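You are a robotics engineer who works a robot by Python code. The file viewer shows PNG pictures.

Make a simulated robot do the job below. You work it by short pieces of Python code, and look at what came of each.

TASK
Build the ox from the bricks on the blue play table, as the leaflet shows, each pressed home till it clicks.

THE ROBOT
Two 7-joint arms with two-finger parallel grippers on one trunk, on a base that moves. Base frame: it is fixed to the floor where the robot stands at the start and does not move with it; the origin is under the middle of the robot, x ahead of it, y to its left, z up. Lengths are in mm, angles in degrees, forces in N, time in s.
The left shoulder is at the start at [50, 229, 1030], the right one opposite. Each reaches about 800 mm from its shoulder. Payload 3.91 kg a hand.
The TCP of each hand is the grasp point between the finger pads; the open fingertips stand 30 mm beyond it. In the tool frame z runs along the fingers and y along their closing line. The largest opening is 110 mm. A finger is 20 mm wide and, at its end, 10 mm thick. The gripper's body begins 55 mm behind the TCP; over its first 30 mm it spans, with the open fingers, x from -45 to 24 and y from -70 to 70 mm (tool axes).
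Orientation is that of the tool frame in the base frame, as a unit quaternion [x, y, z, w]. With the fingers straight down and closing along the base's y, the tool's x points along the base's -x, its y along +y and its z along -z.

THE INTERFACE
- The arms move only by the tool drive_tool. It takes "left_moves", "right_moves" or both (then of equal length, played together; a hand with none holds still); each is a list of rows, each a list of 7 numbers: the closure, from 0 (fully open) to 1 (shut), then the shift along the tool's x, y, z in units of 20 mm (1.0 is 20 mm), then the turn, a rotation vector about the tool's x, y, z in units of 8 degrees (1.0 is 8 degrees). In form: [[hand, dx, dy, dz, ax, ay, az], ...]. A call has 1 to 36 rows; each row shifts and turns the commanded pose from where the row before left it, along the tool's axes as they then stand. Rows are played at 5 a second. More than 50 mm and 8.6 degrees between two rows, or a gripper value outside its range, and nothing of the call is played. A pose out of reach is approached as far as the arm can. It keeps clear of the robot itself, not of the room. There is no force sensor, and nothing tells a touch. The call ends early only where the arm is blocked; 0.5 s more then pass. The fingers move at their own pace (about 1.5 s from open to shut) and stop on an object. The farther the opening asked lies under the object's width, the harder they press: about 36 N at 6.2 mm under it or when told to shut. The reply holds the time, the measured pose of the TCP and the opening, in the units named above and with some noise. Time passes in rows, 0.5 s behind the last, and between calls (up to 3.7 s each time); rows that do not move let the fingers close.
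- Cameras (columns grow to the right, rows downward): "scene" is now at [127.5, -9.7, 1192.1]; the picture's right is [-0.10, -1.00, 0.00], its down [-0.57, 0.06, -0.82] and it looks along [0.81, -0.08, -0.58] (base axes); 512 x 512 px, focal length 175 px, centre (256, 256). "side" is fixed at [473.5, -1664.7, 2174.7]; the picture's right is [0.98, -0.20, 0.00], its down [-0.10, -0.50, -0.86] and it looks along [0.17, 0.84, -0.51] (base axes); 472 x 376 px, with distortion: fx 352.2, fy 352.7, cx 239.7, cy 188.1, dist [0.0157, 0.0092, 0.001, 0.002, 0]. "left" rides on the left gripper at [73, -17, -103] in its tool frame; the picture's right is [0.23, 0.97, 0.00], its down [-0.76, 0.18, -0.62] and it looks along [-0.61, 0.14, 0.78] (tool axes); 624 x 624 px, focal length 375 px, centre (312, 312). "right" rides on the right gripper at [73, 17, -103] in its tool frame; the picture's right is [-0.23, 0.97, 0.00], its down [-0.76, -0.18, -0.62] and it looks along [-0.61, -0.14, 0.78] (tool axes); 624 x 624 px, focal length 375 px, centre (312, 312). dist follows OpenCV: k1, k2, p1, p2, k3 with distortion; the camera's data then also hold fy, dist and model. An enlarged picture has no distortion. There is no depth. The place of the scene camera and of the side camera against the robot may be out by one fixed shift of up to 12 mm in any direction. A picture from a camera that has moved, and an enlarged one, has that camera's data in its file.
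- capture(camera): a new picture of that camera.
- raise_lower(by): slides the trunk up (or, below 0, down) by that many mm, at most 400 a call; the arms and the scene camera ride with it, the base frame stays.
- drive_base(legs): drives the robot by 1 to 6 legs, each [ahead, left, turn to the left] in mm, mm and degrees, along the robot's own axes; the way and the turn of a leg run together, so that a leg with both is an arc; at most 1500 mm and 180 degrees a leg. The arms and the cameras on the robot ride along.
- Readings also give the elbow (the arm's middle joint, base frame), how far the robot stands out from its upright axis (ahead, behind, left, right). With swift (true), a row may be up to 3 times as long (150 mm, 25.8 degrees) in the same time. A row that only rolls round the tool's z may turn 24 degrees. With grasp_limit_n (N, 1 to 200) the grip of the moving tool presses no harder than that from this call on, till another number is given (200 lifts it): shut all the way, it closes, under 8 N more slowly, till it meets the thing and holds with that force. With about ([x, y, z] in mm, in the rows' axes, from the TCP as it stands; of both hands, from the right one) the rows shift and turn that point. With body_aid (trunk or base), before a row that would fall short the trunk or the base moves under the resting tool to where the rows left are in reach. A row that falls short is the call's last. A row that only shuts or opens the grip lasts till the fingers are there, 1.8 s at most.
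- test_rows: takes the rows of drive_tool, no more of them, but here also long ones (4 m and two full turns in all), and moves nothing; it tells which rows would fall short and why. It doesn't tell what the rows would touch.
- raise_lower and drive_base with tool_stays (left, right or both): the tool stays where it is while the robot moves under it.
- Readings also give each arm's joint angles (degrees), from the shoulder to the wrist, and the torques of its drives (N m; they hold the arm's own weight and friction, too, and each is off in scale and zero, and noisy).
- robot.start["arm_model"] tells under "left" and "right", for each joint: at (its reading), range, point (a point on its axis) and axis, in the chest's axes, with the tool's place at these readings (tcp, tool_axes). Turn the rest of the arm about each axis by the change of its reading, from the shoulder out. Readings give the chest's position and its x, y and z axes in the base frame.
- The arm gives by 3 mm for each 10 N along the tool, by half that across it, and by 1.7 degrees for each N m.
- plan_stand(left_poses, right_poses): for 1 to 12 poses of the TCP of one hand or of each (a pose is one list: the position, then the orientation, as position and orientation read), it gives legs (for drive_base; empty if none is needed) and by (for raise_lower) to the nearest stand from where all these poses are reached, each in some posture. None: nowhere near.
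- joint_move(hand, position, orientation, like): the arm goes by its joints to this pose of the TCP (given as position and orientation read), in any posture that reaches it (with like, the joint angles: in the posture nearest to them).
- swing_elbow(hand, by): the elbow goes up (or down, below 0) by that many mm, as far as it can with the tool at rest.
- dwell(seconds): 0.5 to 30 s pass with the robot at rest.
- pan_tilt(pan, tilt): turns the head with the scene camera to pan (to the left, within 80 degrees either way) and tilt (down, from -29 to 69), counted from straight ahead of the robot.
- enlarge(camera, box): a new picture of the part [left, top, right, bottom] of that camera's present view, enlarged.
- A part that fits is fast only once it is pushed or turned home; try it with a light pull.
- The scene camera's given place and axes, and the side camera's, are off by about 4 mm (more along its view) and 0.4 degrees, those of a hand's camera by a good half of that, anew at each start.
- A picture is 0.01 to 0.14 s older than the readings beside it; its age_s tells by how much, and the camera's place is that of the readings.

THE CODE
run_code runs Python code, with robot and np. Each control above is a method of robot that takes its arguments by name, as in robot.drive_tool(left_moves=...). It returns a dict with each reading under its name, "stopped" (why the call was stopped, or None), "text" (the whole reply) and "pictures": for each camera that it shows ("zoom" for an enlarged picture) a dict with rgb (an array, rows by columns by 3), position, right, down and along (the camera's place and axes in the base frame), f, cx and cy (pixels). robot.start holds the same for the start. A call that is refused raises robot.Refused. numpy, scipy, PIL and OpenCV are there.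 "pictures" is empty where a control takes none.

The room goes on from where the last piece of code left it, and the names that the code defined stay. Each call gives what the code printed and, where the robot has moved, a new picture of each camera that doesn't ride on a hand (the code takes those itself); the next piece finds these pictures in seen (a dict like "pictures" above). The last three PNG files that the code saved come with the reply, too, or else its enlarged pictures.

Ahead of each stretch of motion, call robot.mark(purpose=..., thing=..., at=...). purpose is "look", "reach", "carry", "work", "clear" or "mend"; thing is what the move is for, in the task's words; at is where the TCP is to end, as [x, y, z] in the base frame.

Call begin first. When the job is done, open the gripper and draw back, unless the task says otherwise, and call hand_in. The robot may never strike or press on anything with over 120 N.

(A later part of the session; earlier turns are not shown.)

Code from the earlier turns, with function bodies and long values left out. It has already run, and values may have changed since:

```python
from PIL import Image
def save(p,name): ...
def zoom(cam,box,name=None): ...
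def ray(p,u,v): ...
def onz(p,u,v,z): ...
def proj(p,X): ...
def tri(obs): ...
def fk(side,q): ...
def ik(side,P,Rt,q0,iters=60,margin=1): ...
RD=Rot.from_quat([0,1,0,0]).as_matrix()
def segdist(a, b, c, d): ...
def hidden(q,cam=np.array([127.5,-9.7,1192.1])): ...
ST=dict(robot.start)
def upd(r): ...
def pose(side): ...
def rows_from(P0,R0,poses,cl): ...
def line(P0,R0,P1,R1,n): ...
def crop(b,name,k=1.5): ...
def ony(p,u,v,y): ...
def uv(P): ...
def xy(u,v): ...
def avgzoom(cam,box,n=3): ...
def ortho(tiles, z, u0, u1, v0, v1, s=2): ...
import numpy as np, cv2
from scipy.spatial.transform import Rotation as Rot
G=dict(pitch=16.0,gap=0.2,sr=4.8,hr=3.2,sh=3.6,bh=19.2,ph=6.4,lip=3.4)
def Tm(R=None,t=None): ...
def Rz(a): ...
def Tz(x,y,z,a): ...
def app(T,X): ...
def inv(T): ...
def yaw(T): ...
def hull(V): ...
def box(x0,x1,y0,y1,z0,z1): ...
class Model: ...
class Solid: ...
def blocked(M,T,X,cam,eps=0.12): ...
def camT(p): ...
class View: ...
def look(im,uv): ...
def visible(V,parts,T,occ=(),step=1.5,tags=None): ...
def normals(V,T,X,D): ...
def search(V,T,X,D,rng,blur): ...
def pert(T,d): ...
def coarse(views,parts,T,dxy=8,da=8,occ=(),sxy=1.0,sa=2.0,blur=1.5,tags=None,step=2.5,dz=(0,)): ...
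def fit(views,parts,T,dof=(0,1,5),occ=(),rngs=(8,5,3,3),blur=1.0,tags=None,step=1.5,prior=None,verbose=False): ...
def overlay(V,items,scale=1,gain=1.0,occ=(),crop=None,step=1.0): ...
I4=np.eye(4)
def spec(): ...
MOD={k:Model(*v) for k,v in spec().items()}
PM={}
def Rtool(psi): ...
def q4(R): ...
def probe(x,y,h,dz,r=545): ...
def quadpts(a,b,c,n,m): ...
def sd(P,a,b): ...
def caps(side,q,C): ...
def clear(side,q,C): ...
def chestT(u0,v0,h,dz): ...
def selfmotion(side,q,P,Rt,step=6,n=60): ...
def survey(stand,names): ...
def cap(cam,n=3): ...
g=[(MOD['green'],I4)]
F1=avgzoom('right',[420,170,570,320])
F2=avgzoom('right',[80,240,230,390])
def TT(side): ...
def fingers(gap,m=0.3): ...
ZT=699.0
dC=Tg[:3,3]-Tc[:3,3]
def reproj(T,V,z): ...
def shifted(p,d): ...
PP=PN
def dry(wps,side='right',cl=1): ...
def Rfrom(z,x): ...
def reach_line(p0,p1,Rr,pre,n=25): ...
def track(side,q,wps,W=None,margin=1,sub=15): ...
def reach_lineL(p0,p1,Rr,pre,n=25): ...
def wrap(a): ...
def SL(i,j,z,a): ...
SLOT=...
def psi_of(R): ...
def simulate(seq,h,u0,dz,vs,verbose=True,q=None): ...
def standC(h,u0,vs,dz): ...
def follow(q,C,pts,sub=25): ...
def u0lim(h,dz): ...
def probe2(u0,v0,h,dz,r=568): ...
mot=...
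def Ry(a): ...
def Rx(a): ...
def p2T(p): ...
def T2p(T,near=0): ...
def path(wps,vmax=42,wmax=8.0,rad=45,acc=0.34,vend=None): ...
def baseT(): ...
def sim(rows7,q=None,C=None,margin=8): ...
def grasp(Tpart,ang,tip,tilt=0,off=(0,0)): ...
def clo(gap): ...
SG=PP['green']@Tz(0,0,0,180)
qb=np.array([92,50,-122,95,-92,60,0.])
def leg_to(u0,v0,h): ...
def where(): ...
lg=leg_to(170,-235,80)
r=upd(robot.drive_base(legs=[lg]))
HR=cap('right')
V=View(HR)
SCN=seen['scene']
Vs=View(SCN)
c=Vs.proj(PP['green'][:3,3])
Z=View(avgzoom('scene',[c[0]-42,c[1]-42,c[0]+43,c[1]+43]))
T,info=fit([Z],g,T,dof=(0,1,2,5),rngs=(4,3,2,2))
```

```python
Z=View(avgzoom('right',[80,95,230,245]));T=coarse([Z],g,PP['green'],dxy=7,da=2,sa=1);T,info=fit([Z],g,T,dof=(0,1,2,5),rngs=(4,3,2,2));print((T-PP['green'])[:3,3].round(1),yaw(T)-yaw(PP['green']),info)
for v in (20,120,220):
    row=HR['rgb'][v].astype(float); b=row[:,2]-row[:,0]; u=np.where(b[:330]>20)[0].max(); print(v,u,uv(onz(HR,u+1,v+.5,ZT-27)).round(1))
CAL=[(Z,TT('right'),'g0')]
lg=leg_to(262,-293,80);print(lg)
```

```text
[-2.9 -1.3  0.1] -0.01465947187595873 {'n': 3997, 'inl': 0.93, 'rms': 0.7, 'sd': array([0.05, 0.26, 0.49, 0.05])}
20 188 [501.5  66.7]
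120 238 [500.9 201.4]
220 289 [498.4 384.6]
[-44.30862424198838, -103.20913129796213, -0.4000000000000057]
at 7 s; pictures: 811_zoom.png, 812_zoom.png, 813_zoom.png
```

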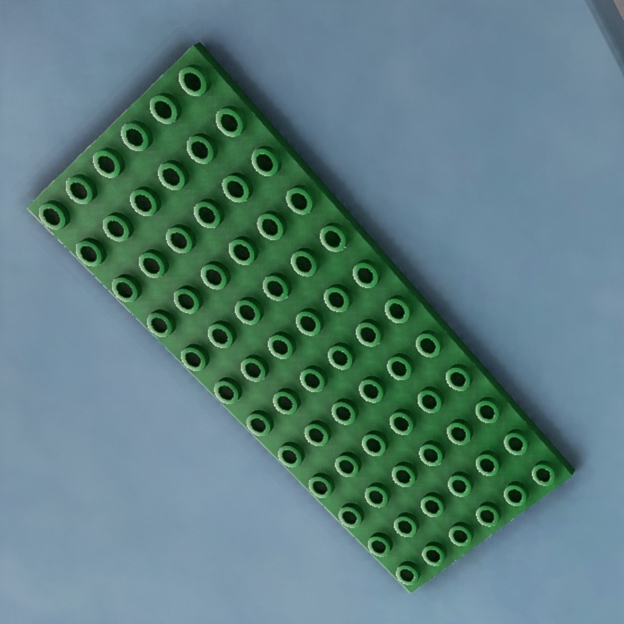

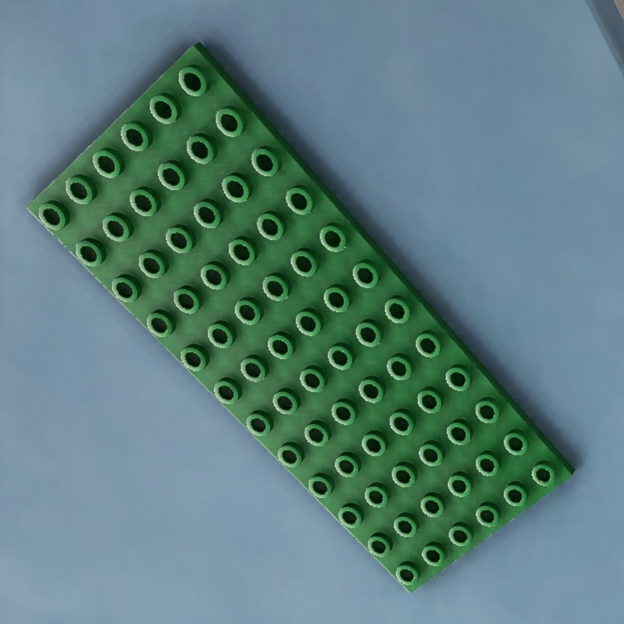

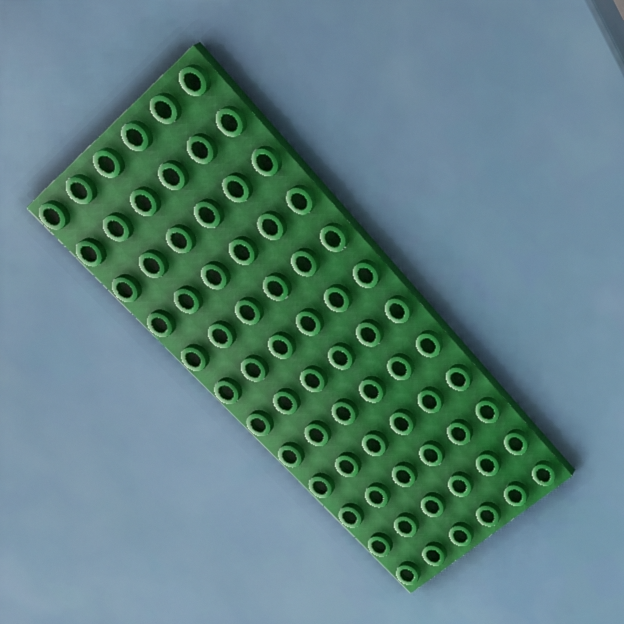

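```python
def fixbase():
    c=ST['chest position'];ax=ST['chest axes'][0];x,y,h=ST['robot x, y, heading']
    ST['robot x, y, heading']=[(x+2*c[0])/3,(y+2*c[1])/3,float(np.degrees(np.arctan2(ax[1],ax[0])))]
fixbase();lg=leg_to(260,-293,80);print(lg)
r=upd(robot.drive_base(legs=[lg]));print(r['stopped'],r['time']);fixbase();print(where(),ST['right_position'],ST['right_orientation'],ST['right_joint angles'])
```

```text
[-44.21258596412235, -98.98254921432425, -0.1974204605674288]
None 9.2
(array([ 259.4, -292.8]), 79.9) [485.1, -19.9, 1216.9] [-0.51, 0.86, -0.001, 0.0] [127.9, 26.8, -97.1, 78.8, -58.3, 106.3, -125.5]
at 9 s; pictures: scene, side
```

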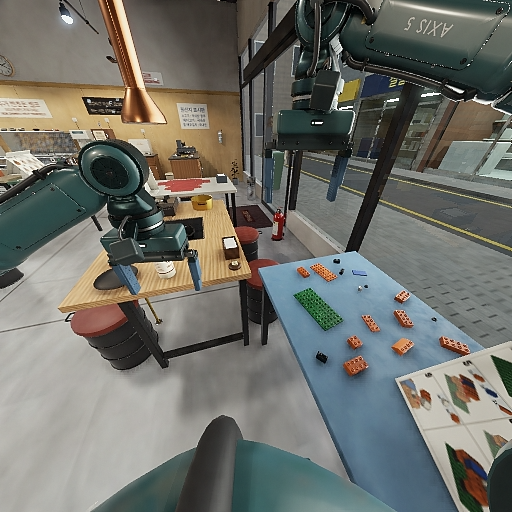

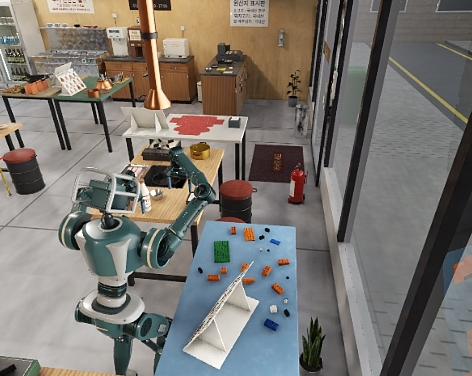

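```python
mot2=r'''
def resync(near=None):
    global CMD
    p=T2p(TT('right'),CMD[3] if near is None else near)
    if abs(p[4])<.2 and abs(p[5])<.2: p[4:6]=0
    CMD=np.r_[p,CMD[6] if near is None else 0]
def torows(rows7,start=None):
    T=p2T(CMD if start is None else start)
    return rows_from(T[:3,3],T[:3,:3],[(p2T(p)[:3,3],p2T(p)[:3,:3]) for p in rows7],[np.clip(p[6],0,1) for p in rows7])
def check(rows7):
    s=sim(rows7);s['q']=s['q'].round().astype(int).tolist();t=robot.test_rows(right_moves=torows(rows7))['text'];return s,t
LOG=[]
def play(rows7,quiet=False,**kw):
    global CMD
    r=upd(robot.drive_tool(right_moves=torows(rows7),**kw));fixbase();CMD=np.array(rows7[-1],float)
    m=T2p(TT('right'),CMD[3]);LOG.append((CMD.copy(),m,dict(ST)))
    if r['stopped'] or not quiet:
        print('t',r['time'],'stop',r['stopped'],'meas-cmd',(m-CMD[:6]).round(2),'gap',r['right_finger_gap'],'q',np.round(r['right_joint angles']).astype(int).tolist(),'clear',round(clear('right',r['right_joint angles'],baseT())[0]))
    if r['stopped']: print(r['text'][:600])
    return r
def mark(purpose,thing,p): robot.mark(purpose=purpose,thing=thing,at=[round(float(x),1) for x in p[:3]])
def go(rows7,purpose=None,thing=None,minclear=15,**kw):
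    s,t=check(rows7)
    if 'every row' not in t or s['clear'][0]<minclear or len(rows7)>36: print('NOT PLAYED',s,t);raise RuntimeError('check failed')
    if purpose: mark(purpose,thing,rows7[-1])
    return play(rows7,**kw)
'''
exec(mot2)
CMD=np.zeros(7);resync(near=240);print(CMD)
pg=T2p(grasp(PP['blk_c'],180,8),110);hov=np.r_[pg+[0,0,45,0,0,0],clo(40)];print(hov)
R7=path([CMD,np.r_[hov[:2],hov[2]+130,hov[3]+20,0,0,hov[6]],hov],rad=110);print(check(R7))
go(R7,'reach','black brick (leg)')
```

```text
[ 485.1         -19.9        1216.9         241.33780301    0.
    0.            0.        ]
[ 5.52216073e+02 -1.43973037e+02  7.82000000e+02  1.10030435e+02
  0.00000000e+00  0.00000000e+00  6.36363636e-01]
({'q': [99, 49, -135, 113, -101, 52, 17], 'clear': (180, 'up'), 'endclear': (180, 'up'), 'err': np.float64(0.1), 'q7': (-122, 17), 'elbow': array([ 678., -344., 1158.]), 'jump': 9, 'n': 19}, 'every row is in reach')
t 13.6 stop None meas-cmd [-0.92 -2.43  1.    0.08 -0.16  0.03] gap 40.5 q [89, 54, -123, 113, -105, 60, 15] clear 145
at 14 s; pictures: scene, side
```

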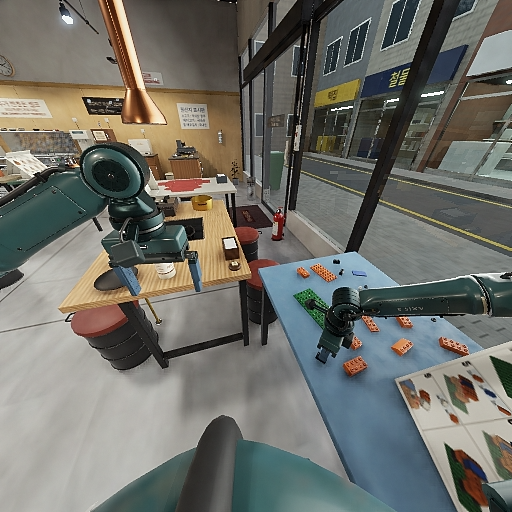

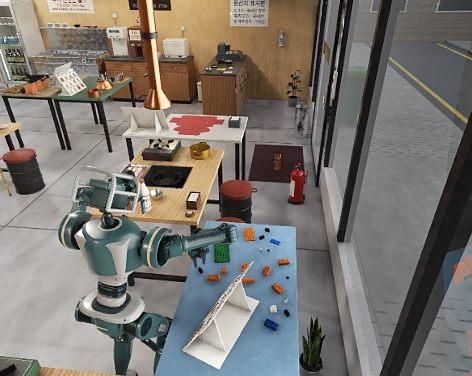

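```python
H0=cap('right');Ti=inv(TT('right'));print((Ti@camT(H0)).round(4))
Za=avgzoom('right',[215,130,405,320]);Zb=avgzoom('right',[255,130,359,234])
Image.fromarray(np.hstack([H0['rgb'],Za['rgb']])).save('a.png')
```

```text
[[-2.268000e-01 -7.597000e-01 -6.094000e-01  7.195230e+01]
 [ 9.739000e-01 -1.788000e-01 -1.396000e-01  1.905050e+01]
 [-2.900000e-03 -6.252000e-01  7.805000e-01 -1.022101e+02]
 [ 0.000000e+00  0.000000e+00  0.000000e+00  1.000000e+00]]
at 14 s; pictures: a.png
```

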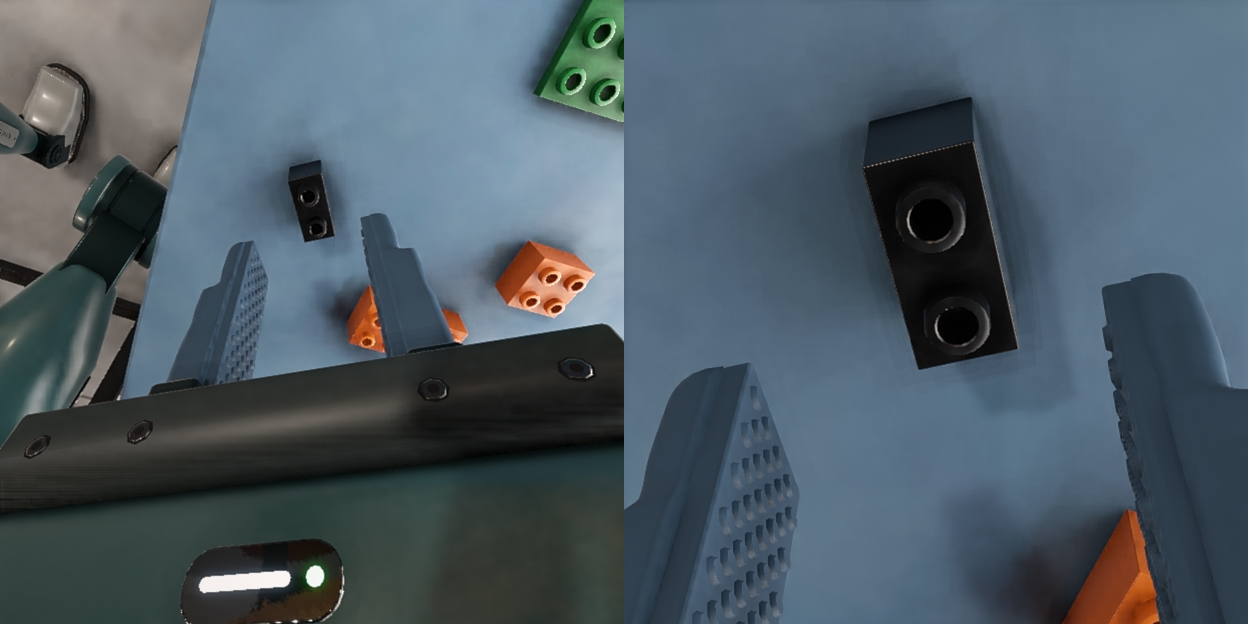

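```python
Fa=avgzoom('right',[200,215,304,319]);Fb=avgzoom('right',[325,185,429,289])
def cr(z,c,r=45,k=4): 
    im=z['rgb'][c[1]-r:c[1]+r,c[0]-r:c[0]+r];im=np.clip(255*(im/255.)**.7,0,255).astype(np.uint8);return cv2.resize(im,None,fx=k,fy=k,interpolation=cv2.INTER_CUBIC)
pts=[(F1,(150,112)),(F1,(150,312)),(F2,(382,77)),(F2,(464,230)),(Fa,(318,156)),(Fa,(410,390)),(Fb,(215,192))]
ims=[cr(z,c,36,4) for z,c in pts]+[np.zeros((288,288,3),np.uint8)]
Image.fromarray(np.vstack([np.hstack(ims[:4]),np.hstack(ims[4:])])).save('a.png')
```

```text
at 14 s; pictures: a.png
```

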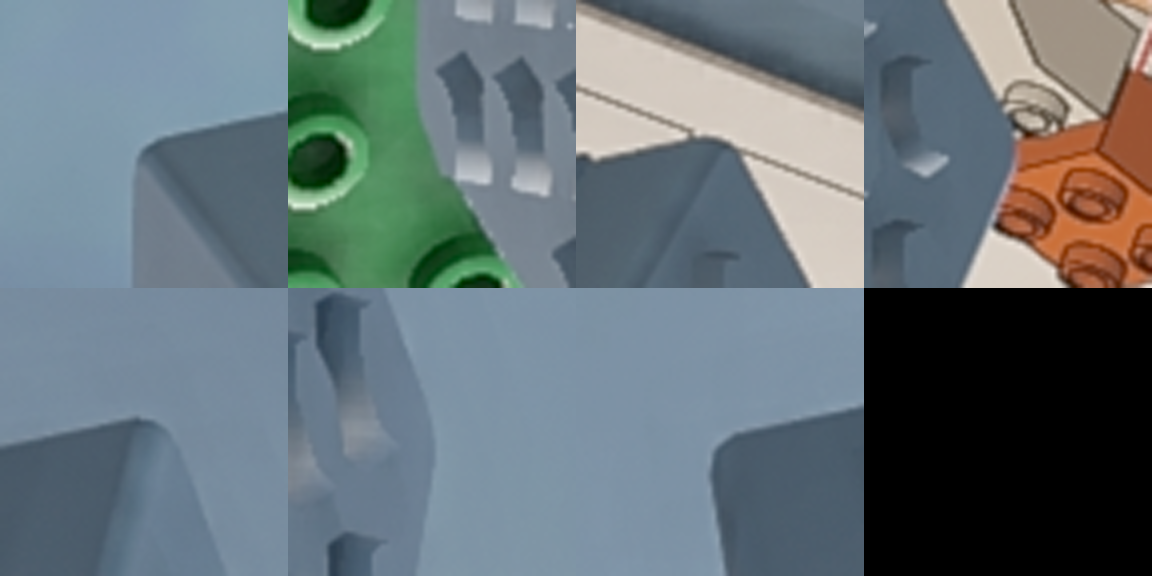

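```python
from scipy.optimize import least_squares
HE0=Tm(RD.T@camT(dict(right=[0.227,0.9739,-0.0005],down=[0.7619,-0.1772,0.623],along=[0.6066,-0.1417,-0.7823],position=[0,0,0]))[:3,:3],[73,17,-103])
cor=[(F1,147.8,112.5,1,1,110),(F1,146.3,309.8,-1,1,110),(F2,383.8,73.5,1,-1,110),(F2,467,230.2,-1,-1,110),(Fa,320.3,151.5,1,-1,40),(Fa,412,390.8,-1,-1,40),(Fb,212,194.5,1,1,40)]
def cres(x,Rc=None):
    H=HE0.copy();H[:3,3]+=x[:3];H[:3,:3]=(H[:3,:3] if Rc is None else Rc)@Rot.from_rotvec(np.radians(x[5:8])).as_matrix();out=[]
    for z,u,v,sx,sy,gp in cor:
        c=app(inv(H),[sx*x[3],sy*(gp/2+x[4]),30]);out+=[(c[0]/c[2]*z['f']+z['cx']-u)*150/z['f'],(c[1]/c[2]*z['f']+z['cy']-v)*150/z['f']]
    return np.r_[out,x[5:8]*0.3]
s=least_squares(cres,[0,0,0,10,0,0,0,0]);print(s.x.round(2),s.fun.round(2))
HE=HE0.copy();HE[:3,3]+=s.x[:3];HE[:3,:3]=HE[:3,:3]@Rot.from_rotvec(np.radians(s.x[5:8])).as_matrix()
def hv(z,T=None,gap=None):
    T=p2T(CMD) if T is None else T;V=View(z,T@HE);V.tool=T;V.occ=[(fingers(ST['right_finger_gap'] if gap is None else gap,0.6),T)];return V
def shot(X,pad=12,minbox=104,n=2,T=None):
    """enlarged hand picture round the world points X"""
    T=p2T(CMD) if T is None else T;c=app(inv(T@HE),X);q=c[:,:2]/c[:,2:]*375+312;lo=np.clip(q.min(0)-pad,0,624);hi=np.clip(q.max(0)+pad,0,624)
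    s=int(min(624,max(minbox,*(hi-lo))));o=np.clip((lo+hi)/2-s/2,0,624-s).astype(int)
    return hv(avgzoom('right',[o[0],o[1],o[0]+s,o[1]+s],n),T)
def corners(M,T): return app(T,[[x*M.a,y*M.b,z] for x in(-1,1) for y in(-1,1) for z in(0,M.h+4)])
its=[];ims=[]
for k in('blk_c','b22','green'):
    M=MOD[PM[k]];pa=[(M,I4)];V=shot(corners(M,PP[k])) if k!='green' else hv(avgzoom('right',[494,0,624,130]))
    T=coarse([V],pa,PP[k],dxy=5,da=4,blur=2);T,info=fit([V],pa,T,dof=(0,1,2,5),rngs=(10,6,4,3,3),step=.8);print(k,(T-PP[k])[:3,3].round(2),round(yaw(T)-yaw(PP[k]),2),info);ims.append(overlay(V,[(pa,T)],gain=1.5,scale=.8));its.append((V,pa,T))
Image.fromarray(np.hstack(ims)).save('a.png')
```

```text
[ 0.06  0.81 -0.28  9.83  1.23 -0.15 -0.18 -0.15] [-0.02  0.07  0.02 -0.14 -0.05 -0.08  0.05  0.01  0.1  -0.04 -0.09  0.16
 -0.01  0.02 -0.05 -0.06 -0.04]
blk_c [-0.04  2.06 -1.24] 0.07 {'n': 424, 'inl': 0.7, 'rms': 0.66, 'sd': array([0.19, 0.06, 0.48, 0.2 ])}
b22 [0.49 3.48 0.23] -0.13 {'n': 654, 'inl': 0.71, 'rms': 0.6, 'sd': array([0.31, 0.15, 0.35, 0.18])}
green [-0.36  2.85  0.9 ] -0.02 {'n': 430, 'inl': 0.78, 'rms': 0.75, 'sd': array([0.08, 0.38, 0.44, 0.15])}
at 14 s; pictures: a.png
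```

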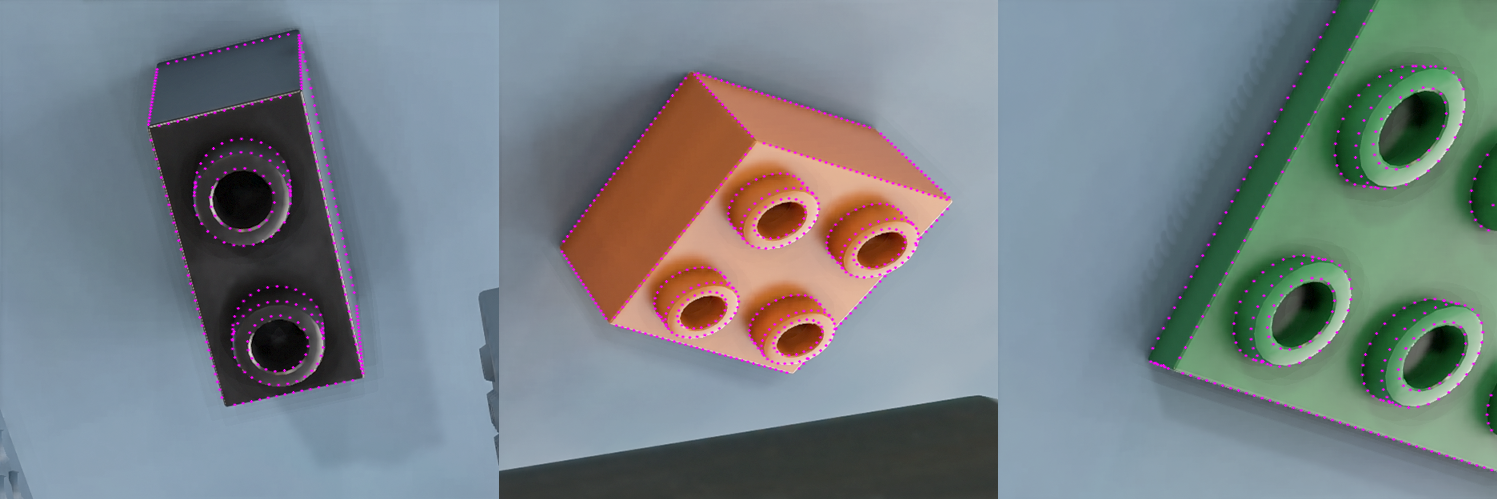

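```python
def score():
    tot=0;n=0;zs=[]
    for (V,pa,T),key in zip(its,('blk','b22','green')):
        M=Model(*spec()[key]);T2,info=fit([V],[(M,I4)],T,dof=(0,1,2,5),rngs=(4,3),step=1.0,verbose=True)
        _,X,L,e,nn,w=info['obs'][0];r=((V.proj(app(T2,X))-e)*nn).sum(1);tot+=(w*np.exp(-r*r/(2*.8**2))).sum();n+=len(r);zs.append(round(T2[2,3],2))
    return tot/n,zs
for rep in range(2):
  for key,vals in(('hr',(2.8,2.9,3.0,3.1,3.2,3.3)),('sh',(3.2,3.4,3.6,3.8,4.0)),('sr',(4.5,4.6,4.7,4.8,4.9)),('gap',(0.05,0.1,0.2,0.3,0.4))):
    sc=[]
    for v in vals: G[key]=v;sc.append(score())
    b=int(np.argmax([x[0] for x in sc]));G[key]=vals[b]
    if rep: print(key,vals[b],[round(x[0],3) for x in sc],sc[b][1])
MOD={k:Model(*v) for k,v in spec().items()}
Image.fromarray(np.zeros((8,8,3),np.uint8)).save('a.png')
```

```text
hr 2.9 [np.float64(0.595), np.float64(0.623), np.float64(0.613), np.float64(0.589), np.float64(0.588), np.float64(0.594)] [np.float64(699.01), np.float64(699.94), np.float64(699.85)]
sh 4.0 [np.float64(0.502), np.float64(0.534), np.float64(0.529), np.float64(0.579), np.float64(0.623)] [np.float64(699.01), np.float64(699.94), np.float64(699.85)]
sr 4.7 [np.float64(0.555), np.float64(0.622), np.float64(0.623), np.float64(0.591), np.float64(0.515)] [np.float64(699.01), np.float64(699.94), np.float64(699.85)]
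gap 0.3 [np.float64(0.553), np.float64(0.589), np.float64(0.611), np.float64(0.623), np.float64(0.606)] [np.float64(699.01), np.float64(699.94), np.float64(699.85)]
at 14 s; pictures: a.png
```

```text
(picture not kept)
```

```python
for rep in range(2):
  for key,vals in(('sh',(3.8,4.0,4.2,4.4,4.6,4.8)),('hr',(2.8,2.9,3.0,3.1)),('sr',(4.5,4.6,4.7,4.8)),('gap',(0.1,0.2,0.3,0.4)),('bh',(19.0,19.2,19.4)),):
    sc=[]
    for v in vals: G[key]=v;sc.append(score())
    b=int(np.argmax([x[0] for x in sc]));G[key]=vals[b] if key!='bh' else 19.2
    if rep: print(key,vals[b],[round(float(x[0]),3) for x in sc],[float(x) for x in sc[b][1]])
MOD={k:Model(*v) for k,v in spec().items()}
V,pa,T=its[1];T,info=fit([V],[(MOD['b22'],I4)],T,dof=(0,1,2,5),rngs=(4,3),step=1.0)
Image.fromarray(overlay(V,[([(MOD['b22'],I4)],T)],scale=2.2,crop=(240,150,580,480),step=.8)).save('a.png')
```

```text
sh 4.0 [0.579, 0.623, 0.616, 0.574, 0.517, 0.493] [699.01, 699.94, 699.85]
hr 2.9 [0.595, 0.623, 0.613, 0.589] [699.01, 699.94, 699.85]
sr 4.7 [0.555, 0.622, 0.623, 0.591] [699.01, 699.94, 699.85]
gap 0.3 [0.589, 0.611, 0.623, 0.606] [699.01, 699.94, 699.85]
bh 19.0 [0.629, 0.623, 0.611] [699.24, 700.4, 699.85]
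at 14 s; pictures: a.png
```

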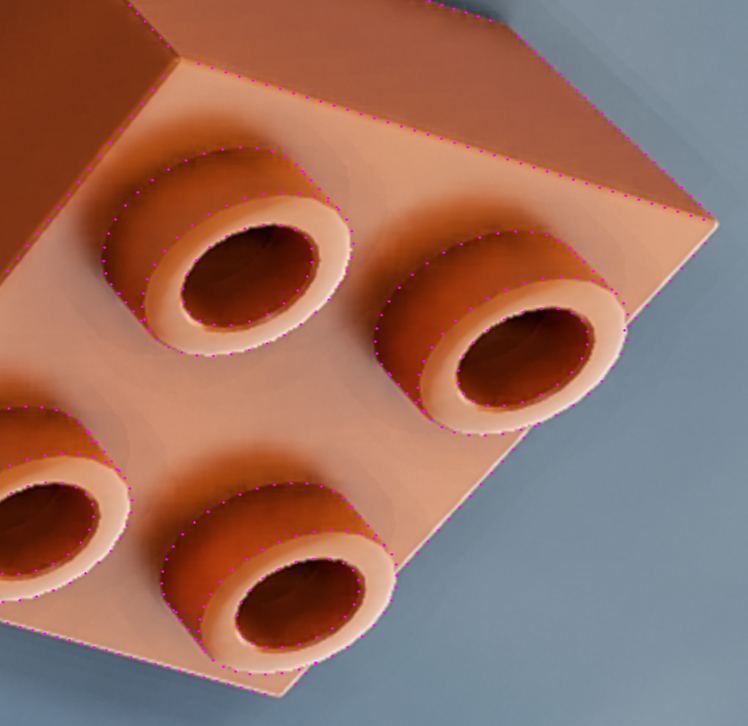

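```python
ZT=699.7
def locate(k,dxy=6,da=6,show=True):
    M=MOD[PM[k]];pa=[(M,I4)];T0=PP[k].copy();T0[2,3]=ZT;rd=PM[k] in('cyl','eye')
    V=shot(corners(M,T0),pad=18);s=V.f/1500
    T=coarse([V],pa,T0,dxy=dxy,da=0 if rd else da,blur=2*max(s,.6))
    T,info=fit([V],pa,T,dof=(0,1) if rd else(0,1,5),rngs=(10,6,4,3),step=.8 if M.nx*M.ny<5 else 1.2)
    T2,i2=fit([V],pa,T,dof=(0,1,2) if rd else(0,1,2,5),rngs=(4,3,3),step=.8 if M.nx*M.ny<5 else 1.2)
    print(k,'shift',(T-PP[k])[:2,3].round(1),round(wrap(yaw(T)-yaw(PP[k])),1),'inl',info['inl'],'| free z',(T2-T)[:3,3].round(2),i2['inl'])
    PP[k]=T
    if show: Image.fromarray(overlay(V,[(pa,T)],gain=1.4,scale=.7)).save('a.png')
    return T
Tg_=fit([its[2][0]],g,its[2][2],dof=(0,1,2,5),rngs=(4,3))[0];d=(Tg_-PP['green'])[:3,3];print(d)
for k in PP:
    if k!='blk_c': PP[k][:2,3]+=[0,2.5]
    PP[k][2,3]=ZT
SG=PP['green']@Tz(0,0,0,180)
BUILT=[(MOD['green'],I4)]
T=locate('blk_c')
pg=T2p(grasp(T,180,9),CMD[3]);print(pg)
R7=path([CMD,np.r_[pg+[0,0,18,0,0,0],CMD[6]],np.r_[pg,CMD[6]]],vmax=20,rad=12)
R7=np.vstack([R7,np.r_[pg,1]]);go(R7,'reach','black brick (leg)')
HOLD=inv(p2T(pg))@T;print(HOLD.round(2))
```

```text
[-0.59722194  2.89050709  1.12939198]
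blk_c shift [-0.2  3. ] -0.1 inl 0.73 | free z [-0.01  0.05  0.09] 0.73
[ 552.06178088 -140.98744404  738.7         109.92015346   -0.
   -0.        ]
t 15.7 stop None meas-cmd [ 0.64 -0.91  1.8   0.28 -0.16  0.03] gap 14.4 q [83, 50, -123, 107, -108, 56, 15] clear 136
[[-1. -0.  0.  0.]
 [ 0.  1.  0.  0.]
 [ 0.  0. -1. 39.]
 [ 0.  0.  0.  1.]]
at 16 s; pictures: scene, side, a.png
```

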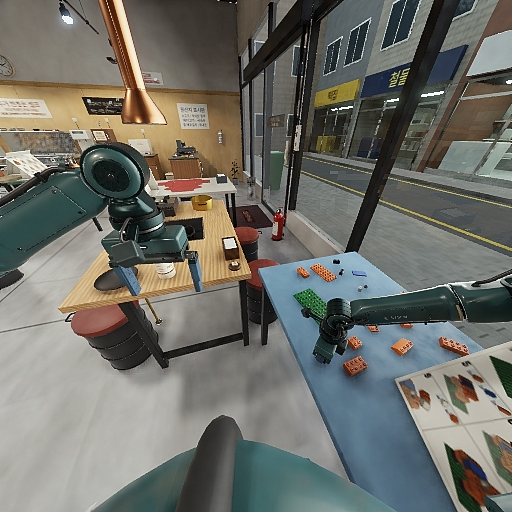

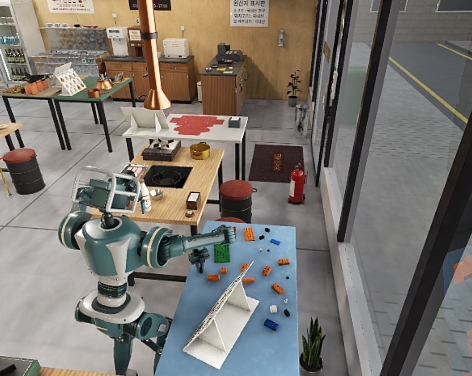

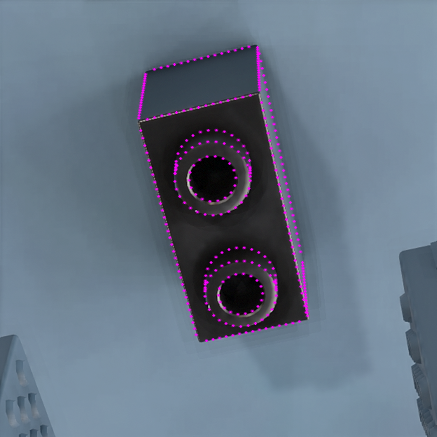

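```python
def target(slot,near,sym=None):
    m,Ts=SLOT[slot];syms=(0,) if m in('s24','s22') else ((0,90,180,270) if m=='b22' else (0,180))
    if m in('cyl','eye'):
        T=SG@Ts@inv(HOLD);syms=(wrap(near-psi_of(T[:3,:3])),)
    c=[(abs(T2p(SG@Ts@Tz(0,0,0,a)@inv(HOLD),near)[3]-near),a) for a in syms];a=min(c)[1]
    return T2p(SG@Ts@Tz(0,0,0,a)@inv(HOLD),near),a
def up(p,z,c=None): return np.r_[p[:2],p[2]+z,p[3:6],(p[6] if c is None else c)]
pt,SYM=target('legFa',83);print(pt,SYM)
R7=path([CMD,up(CMD,50),up(pt,45,1),up(pt,12,1)],rad=30,vmax=36)
go(R7,'carry','black brick (leg)')
def err6(T): return np.r_[T[:3,3],np.degrees(Rot.from_matrix(T[:3,:3]).as_rotvec())]
def measure(k,slot,first=False,show=True,wide=70):
    """fit the held part and the build in the hand camera; updates HOLD and SG"""
    global HOLD,SG,VV
    M=MOD[PM[k]];pa=[(M,I4)];TL_=p2T(CMD);Th=TL_@HOLD;Ts=SG@SLOT[slot][1]
    Va=shot(corners(M,Th),pad=10);c=Ts[:3,3]
    Vb=shot(np.array([c+[x*wide,y*wide,0] for x in(-.7,.7) for y in(-.7,.7)]),pad=5);Vc=hv(cap('right',2));VV=(Va,Vb,Vc)
    oc=[(Mm,SG@Tp) for Mm,Tp in BUILT];small=M.nx*M.ny<5
    rd=PM[k] in('cyl','eye')
    Th=coarse([Va],pa,Th,dxy=2,da=0,sxy=.25,blur=1.5,occ=oc,step=1)
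    Th,ih=fit([Va],pa,Th,dof=(0,1,2,3,4) if rd else range(6),rngs=(8,5,3,3),step=.7 if small else 1.2,occ=oc,prior=[1,1,.5,.5,.5] if rd else[1,1,.7,1,1,1])
    big=Solid([box(-M.a-.5,M.a+.5,-M.b-.5,M.b+.5,-.5,M.h+(4.5 if M.studs else .5))]);oh=[(big,Th)]
    S=SG
    if first: S=coarse([Vb,Vc],BUILT,S,dxy=5,da=1,sa=1,sxy=.5,occ=oh,blur=1.5)
    S,i2=fit([Vb,Vc],BUILT,S,dof=range(6),rngs=(6,4,3,2.5) if first else(4,3,2.5),occ=oh,step=1.8,prior=[3,3,3,1,1,1])
    H2=inv(TL_)@Th;print('hold d',err6(H2@inv(HOLD)@Tm(None,HOLD[:3,3]))[:3].round(2)-HOLD[:3,3].round(2),err6(inv(HOLD)@H2)[3:].round(2),ih['inl'],'| build d',(S-SG)[:3,3].round(2),'z',S[2,3].round(2),'tilt',np.degrees(S[:2,2]).round(2),'yaw',round(yaw(S),2),i2['inl'],i2['n'])
    HOLD=H2;SG=S;E=err6(inv(SG@SLOT[slot][1]@Tz(0,0,0,SYM))@Th);print('part rel. to seat (xyz, rxyz):',E.round(2))
    if show: Image.fromarray(np.hstack([overlay(V,[(pa,Th),(BUILT,SG)],gain=1.4,scale=.85,step=1.2) for V in(Va,Vb)])).save('a.png')
    return E
E=measure('blk_c','legFa',True)
```

```text
[672.62933249 -25.26095754 745.1         82.95462453  -0.
  -0.        ] 0
t 17.9 stop None meas-cmd [-1.43 -0.44 -1.    0.4  -0.15 -0.17] gap 14.4 q [81, 38, -114, 66, -85, 60, 7] clear 174
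hold d [-1.98  0.16  0.07] [-0.09  0.2  -0.04] 0.81 | build d [ 0.93 -1.89  1.31] z 701.01 tilt [ 0.3  -0.25] yaw -97.3 0.94 2869
part rel. to seat (xyz, rxyz): [ 2.70e-01 -9.50e-01  1.06e+01  2.40e-01 -1.00e-02  2.10e-01]
at 18 s; pictures: scene, side, a.png
```

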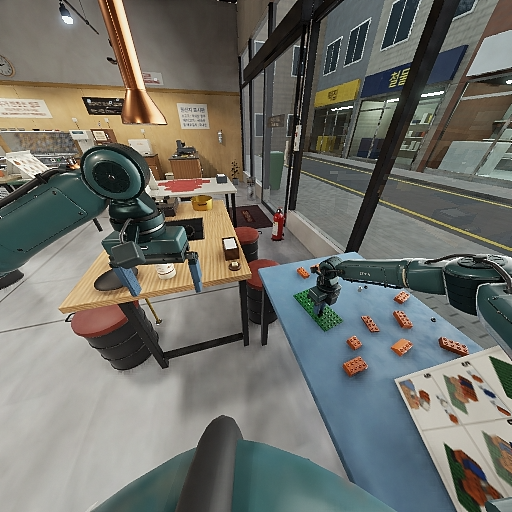

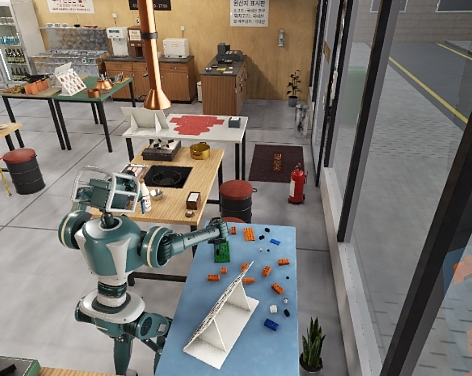

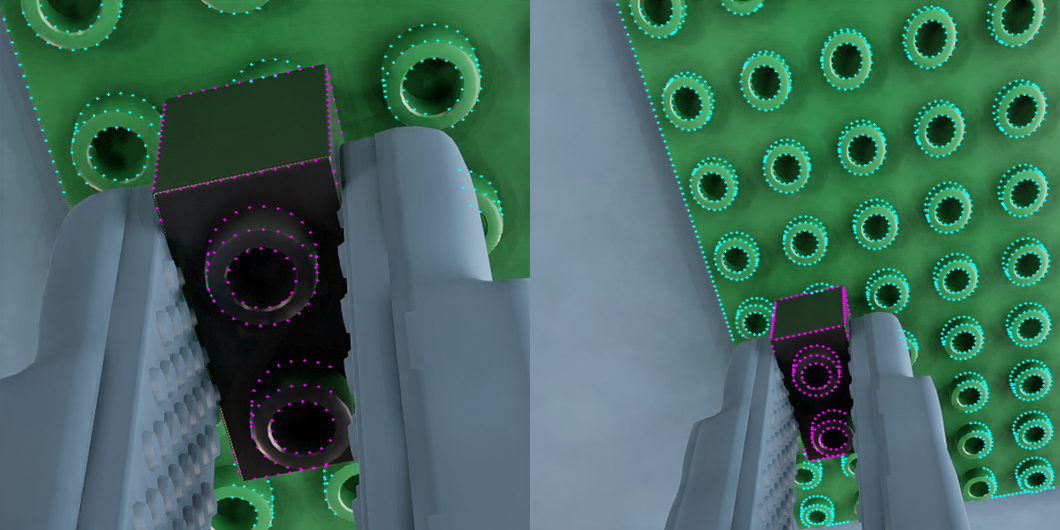

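```python
def seat_pose(slot,z,tilt=0.0):
    """tool pose that puts the held part z mm over its seat; only the share 'tilt' of a measured lean is corrected"""
    Td=SG@SLOT[slot][1]@Tz(0,0,z,SYM);Tn=p2T(CMD);Th=Tn@HOLD
    rv=Rot.from_matrix(Td[:3,:3]@Th[:3,:3].T).as_rotvec();rv[:2]*=tilt;R=Rot.from_rotvec(rv).as_matrix()@Tn[:3,:3]
    return np.r_[T2p(Tm(R,Td[:3,3]-R@HOLD[:3,3]),CMD[3]),CMD[6]]
p=seat_pose('legFa',5.8);go(np.array([CMD+(p-CMD)*.6,p]),'carry','black brick (leg)')
print(ST['right_joint torques'])
E=measure('blk_c','legFa',show=True)
```

```text
t 18.6 stop None meas-cmd [ 0.11 -0.3  -1.   -0.04  0.14  0.33] gap 14.4 q [80, 37, -114, 65, -84, 60, 7] clear 173
[11.06, 1.79, 4.64, -0.43, -0.19, 0.03, 0.0]
hold d [-0.01 -0.02  0.03] [-0.09  0.03 -0.04] 0.82 | build d [ 0.12 -0.51  0.22] z 701.23 tilt [-0.04  0.04] yaw -97.01 0.94 2845
part rel. to seat (xyz, rxyz): [-0.55 -0.28  5.57 -0.22  0.27 -0.33]
at 19 s; pictures: scene, side, a.png
```

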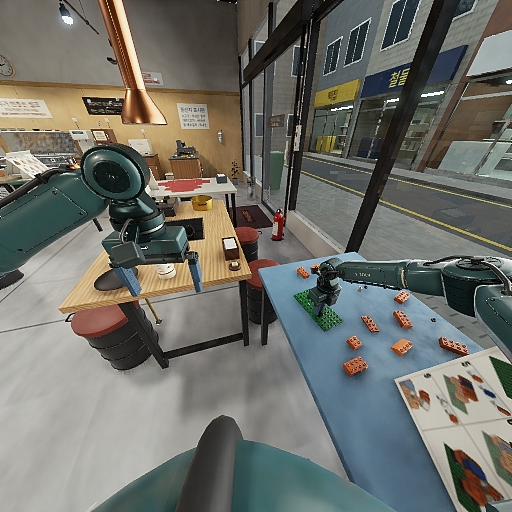

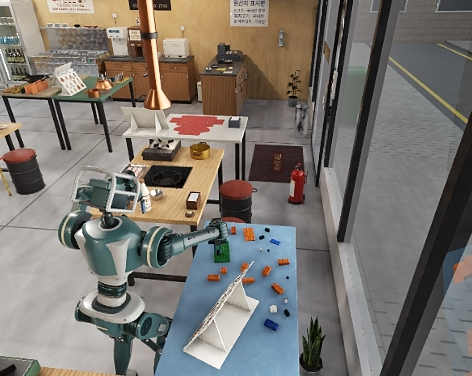

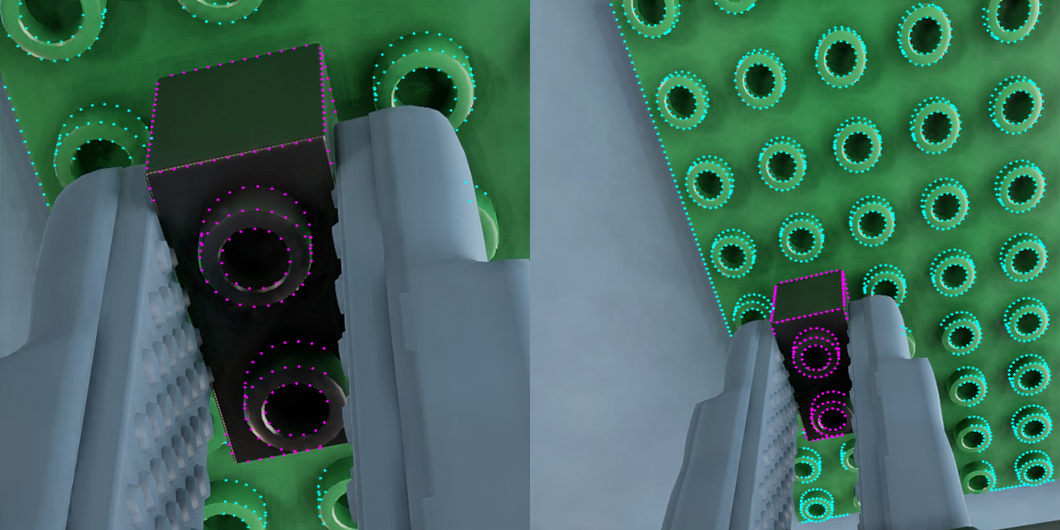

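```python
def force():
    """tool force (world axes, on the tool) from the change of the joint torques since TQ0"""
    q=ST['right_joint angles'];p,R,pts,axs=fk('right',q);J=np.array([np.cross(a,p-c)/1000 for a,c in zip(axs,pts)])
    return (baseT()[:3,:3]@np.linalg.lstsq(J,-(np.array(ST['right_joint torques'])-TQ0),rcond=None)[0]).round(1)
TQ0=np.array(ST['right_joint torques'])
PS=seat_pose('legFa',0)
go(np.array([up(PS,z) for z in(4.5,3,1.5,0,-1.5)]),'work','black brick (leg)')
print(ST['right_joint torques'],force())
SG0=SG.copy()
def measure_pressed(k,slot,**kw):
    """the arm gives under load: first find the build along z"""
    global SG
    M=MOD[PM[k]];big=Solid([box(-M.a-.5,M.a+.5,-M.b-.5,M.b+.5,-.5,M.h+4.5)]);V=hv(cap('right',2))
    SG=coarse([V],BUILT,SG,dxy=1,da=0,sxy=.5,dz=np.arange(-16,4,.75),occ=[(big,p2T(CMD)@HOLD)],blur=1.2)
    return measure(k,slot,**kw)
E=measure_pressed('blk_c','legFa')
```

```text
t 20.0 stop None meas-cmd [-1.59  1.08  2.38  0.19 -0.3  -0.34] gap 14.4 q [80, 36, -114, 64, -84, 60, 6] clear 175
[9.52, 0.55, 4.3, -1.05, -0.15, -0.41, -0.08] [-1.1 -4.4  6.6]
hold d [0.   0.01 0.01] [0.03 0.   0.  ] 0.77 | build d [-0.37  0.29  0.45] z 698.42 tilt [ 0.34 -0.23] yaw -97.09 0.94 2804
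part rel. to seat (xyz, rxyz): [ 0.25 -0.11  1.25  0.22  0.04  0.08]
at 20 s; pictures: scene, side, a.png
```

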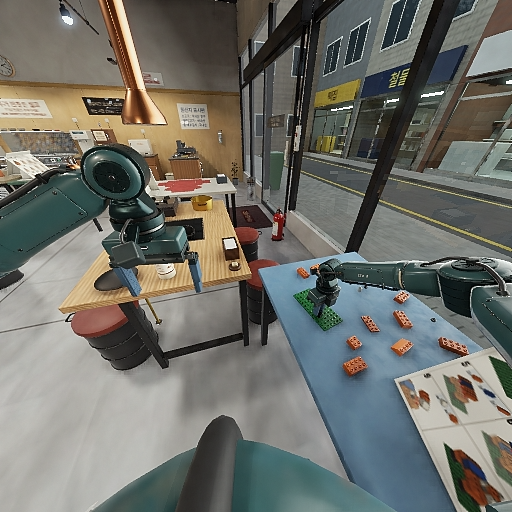

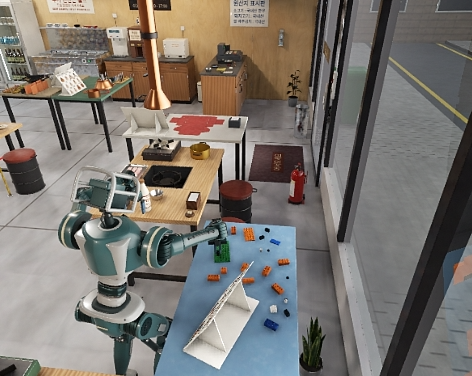

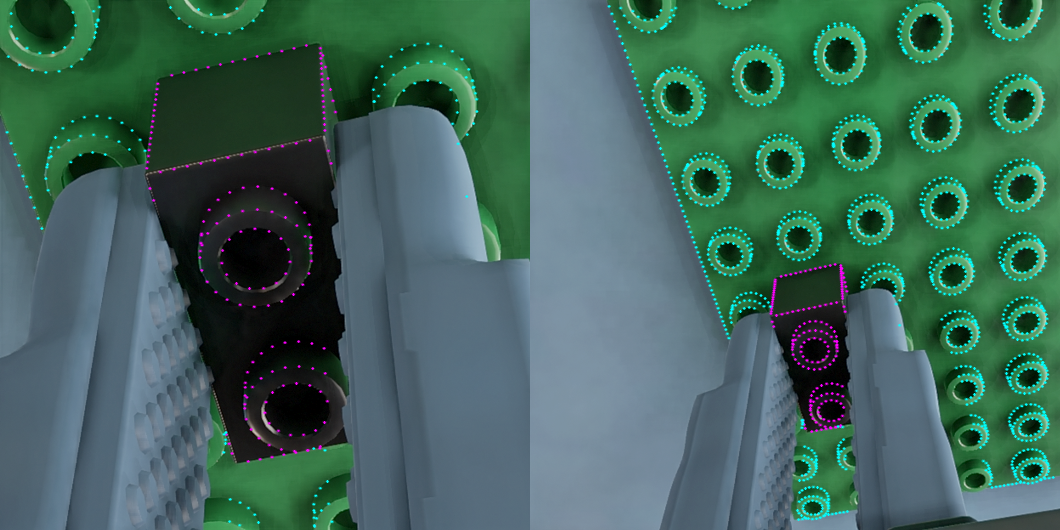

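```python
go(np.array([up(PS,z) for z in(-3,-4.5)]))
print(force())
E=measure_pressed('blk_c','legFa',show=False);Image.fromarray(np.zeros((8,8,3),np.uint8)).save('a.png')
```

```text
t 20.6 stop None meas-cmd [-0.39  0.68  2.98  0.19 -0.3  -0.34] gap 14.4 q [79, 36, -114, 64, -84, 59, 6] clear 175
[-1.6 -5.4  9.1]
hold d [-0.06 -0.03  0.05] [-0.07 -0.05 -0.05] 0.75 | build d [-0.01 -0.01 -0.18] z 697.24 tilt [ 0.3 -0.2] yaw -97.08 0.94 2791
part rel. to seat (xyz, rxyz): [ 0.3  -0.11 -0.63  0.1   0.03  0.03]
at 21 s; pictures: scene, side, a.png
```

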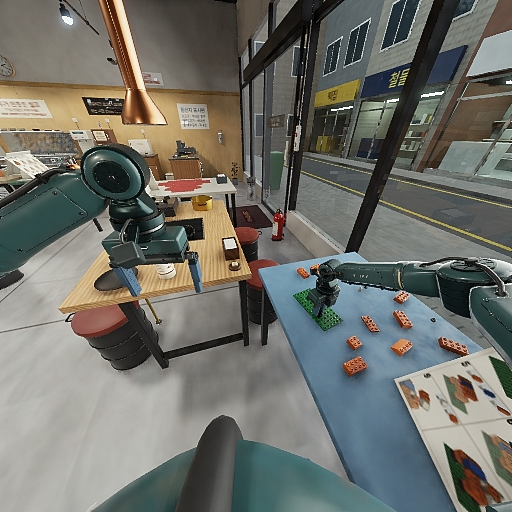

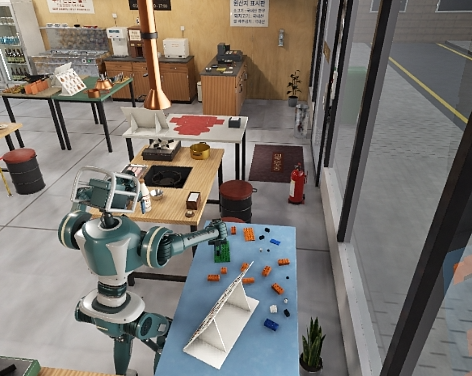

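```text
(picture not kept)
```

```python
go(np.array([up(PS,z) for z in(-6,-7.5)]));print(force())
E=measure_pressed('blk_c','legFa',show=False)
go(np.array([up(PS,z) for z in(-4,-1,0.8)]));print(force())
SG[2,3]=701;E=measure_pressed('blk_c','legFa')
```

```text
t 21.2 stop None meas-cmd [-0.29  0.88  5.98  0.12 -0.14 -0.33] gap 14.4 q [79, 36, -114, 64, -84, 59, 6] clear 175
[ 0.2 -1.7  8.5]
hold d [-0.01 -0.02  0.03] [-0.04 -0.02 -0.02] 0.76 | build d [ 0.01 -0.02  0.25] z 694.24 tilt [ 0.31 -0.19] yaw -97.08 0.94 2791
part rel. to seat (xyz, rxyz): [ 0.32 -0.13 -0.65  0.07  0.02  0.01]
t 22.1 stop None meas-cmd [-1.09 -0.52 -2.12  0.28 -0.3  -0.34] gap 14.4 q [80, 37, -114, 64, -84, 59, 6] clear 173
[ 0.2 -0.4 -0.8]
hold d [-0.02  0.    0.01] [-0.   -0.01 -0.  ] 0.74 | build d [-0.   -0.    0.26] z 702.51 tilt [ 0.31 -0.17] yaw -97.09 0.94 2792
part rel. to seat (xyz, rxyz): [ 0.34 -0.13 -0.65  0.07  0.03  0.02]
at 22 s; pictures: scene, side, a.png
```

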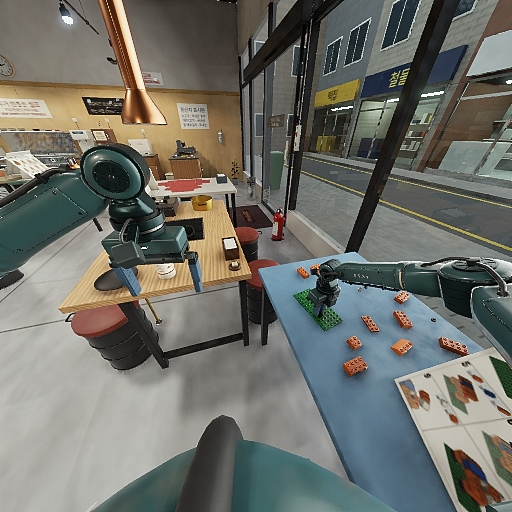

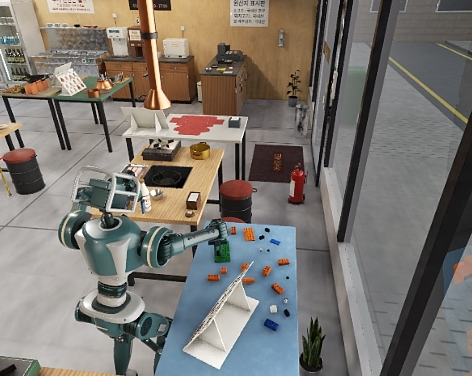

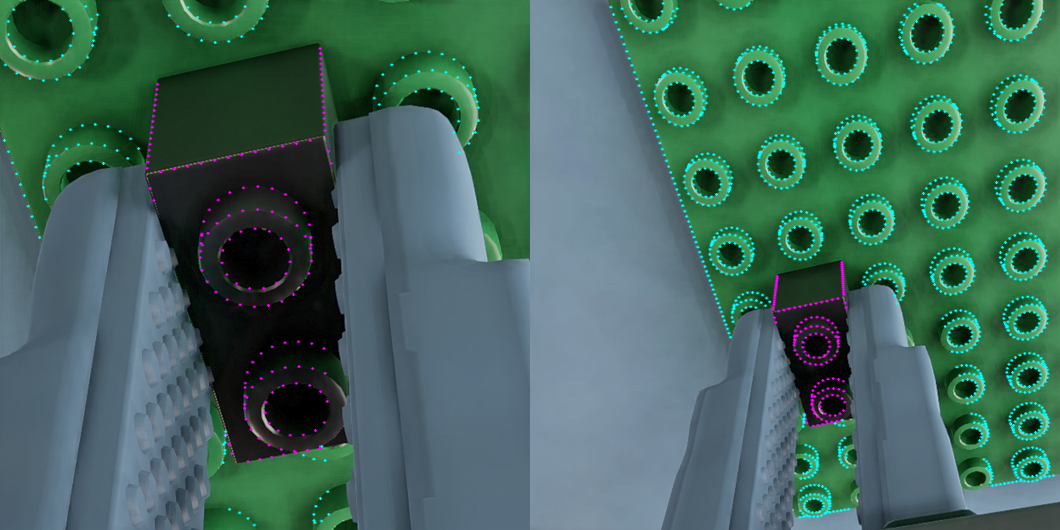

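```python
def release(slot,gap,thing,rise=35,z0=-0.5):
    global SG
    rows=np.array([up(PS,z0,1),up(PS,z0,clo(gap))]);mark('clear',thing,up(PS,rise))
    play(rows,quiet=True)
    m,Ts=SLOT[slot];BUILT.append((MOD[m],Ts));DONE.append(slot);SG[2,3]=ZT+1;SG=Tz(*SG[:3,3],yaw(SG))
DONE=[]
pg=T2p(grasp(PP['blk_d'],90,10,10),12);print(pg)
hi=np.r_[pg[:2],pg[2]+150,pg[3:],clo(58)]
st=up(PS,-.5,clo(28))
R7=path([st,up(st,70),np.r_[xy(950,0),ZT+215,30,6,0,clo(58)],hi],rad=[40,120])
for m in(8,24): 
    s=sim(R7,margin=m);s2=sim(path([hi,up(hi,-150)]),s['q'],margin=m);print(m,s['q'].round(),s['clear'],s['elbow'],s['err'],'|',s2['q'].round(),s2['clear'],s2['err'])
release('legFa',28,'black brick (leg)')
go(R7,'reach','black brick (leg)');print(ST['right_elbow'])
```

```text
[ 9.46681090e+02 -5.29631669e+02  7.39244233e+02  1.24901690e+01
  1.00000000e+01 -1.05448530e-15]
8 [ 104.  102. -113.   59.  -89.   71.    6.] (54, 'body') [ 627. -611. 1123.] 0.0 | [  68.   80. -138.   39.  -24.   41.  -17.] (43, 'fore') 0.1
24 [ 104.  102. -113.   59.  -89.   71.    6.] (54, 'body') [ 627. -611. 1123.] 0.0 | [  59.   81. -122.   39.  -32.   42.  -14.] (43, 'fore') 0.2
t 27.0 stop None meas-cmd [ 0.02 -0.27  0.46  0.2   0.04 -0.08] gap 57.1 q [102, 102, -111, 59, -88, 71, 6] clear 106
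[626.5, -613.0, 1121.6]
at 27 s; pictures: scene, side
```

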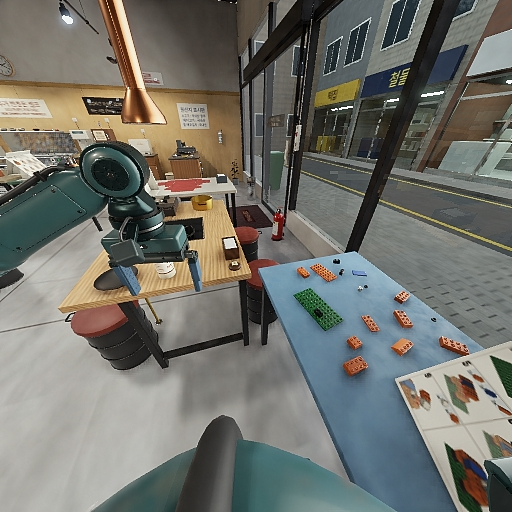

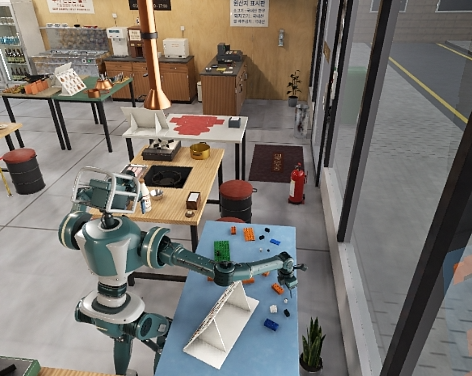

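```python
def inview(k):
    V=hv(dict(H0));X=corners(MOD[PM[k]],PP[k]);q=V.proj(X)
    return (q>8).all() and (q<616).all() and not blocked(*V.occ[0],X,V.T[:3,3]).any() and (app(inv(V.T),X)[:,2]>0).all()
USED=['blk_c']
def survey_parts(skip=()):
    for k in PP:
        if k not in USED and k!='green' and k not in skip and inview(k): locate(k,dxy=8,show=False)
survey_parts()
pg=T2p(grasp(PP['blk_d'],90,10,10),12)
R7=path([CMD,up(pg,42,clo(56))],vmax=30);print(check(R7))
go(R7);T=locate('blk_d',3,3)
```

```text
blk_d shift [-1.1  0.5] 0.3 inl 0.84 | free z [ 0.03 -0.01  0.18] 0.85
o_d shift [0.9 0.4] -0.1 inl 0.88 | free z [ 0.49 -1.59  2.62] 0.96
s24 shift [-0.4  1.2] 0.4 inl 0.73 | free z [ 1.36 -1.7   2.01] 0.75
cyl_b shift [-0.8  1.3] 0.0 inl 0.65 | free z [ 0.44 -1.37  4.42] 0.87
({'q': [89, 90, -137, 49, -53, 46, -4], 'clear': (72, 'fore'), 'endclear': (72, 'fore'), 'err': np.float64(0.1), 'q7': (-4, 6), 'elbow': array([ 659., -561., 1126.]), 'jump': 11, 'n': 6}, 'every row is in reach')
t 28.6 stop None meas-cmd [ 1.14 -0.03  0.56 -0.12 -0.08 -0.06] gap 56.2 q [89, 88, -140, 47, -49, 46, -6] clear 72
blk_d shift [-1.5 -1.7] 0.3 inl 0.81 | free z [-0.07 -0.   -0.23] 0.84
at 29 s; pictures: scene, side, a.png
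```

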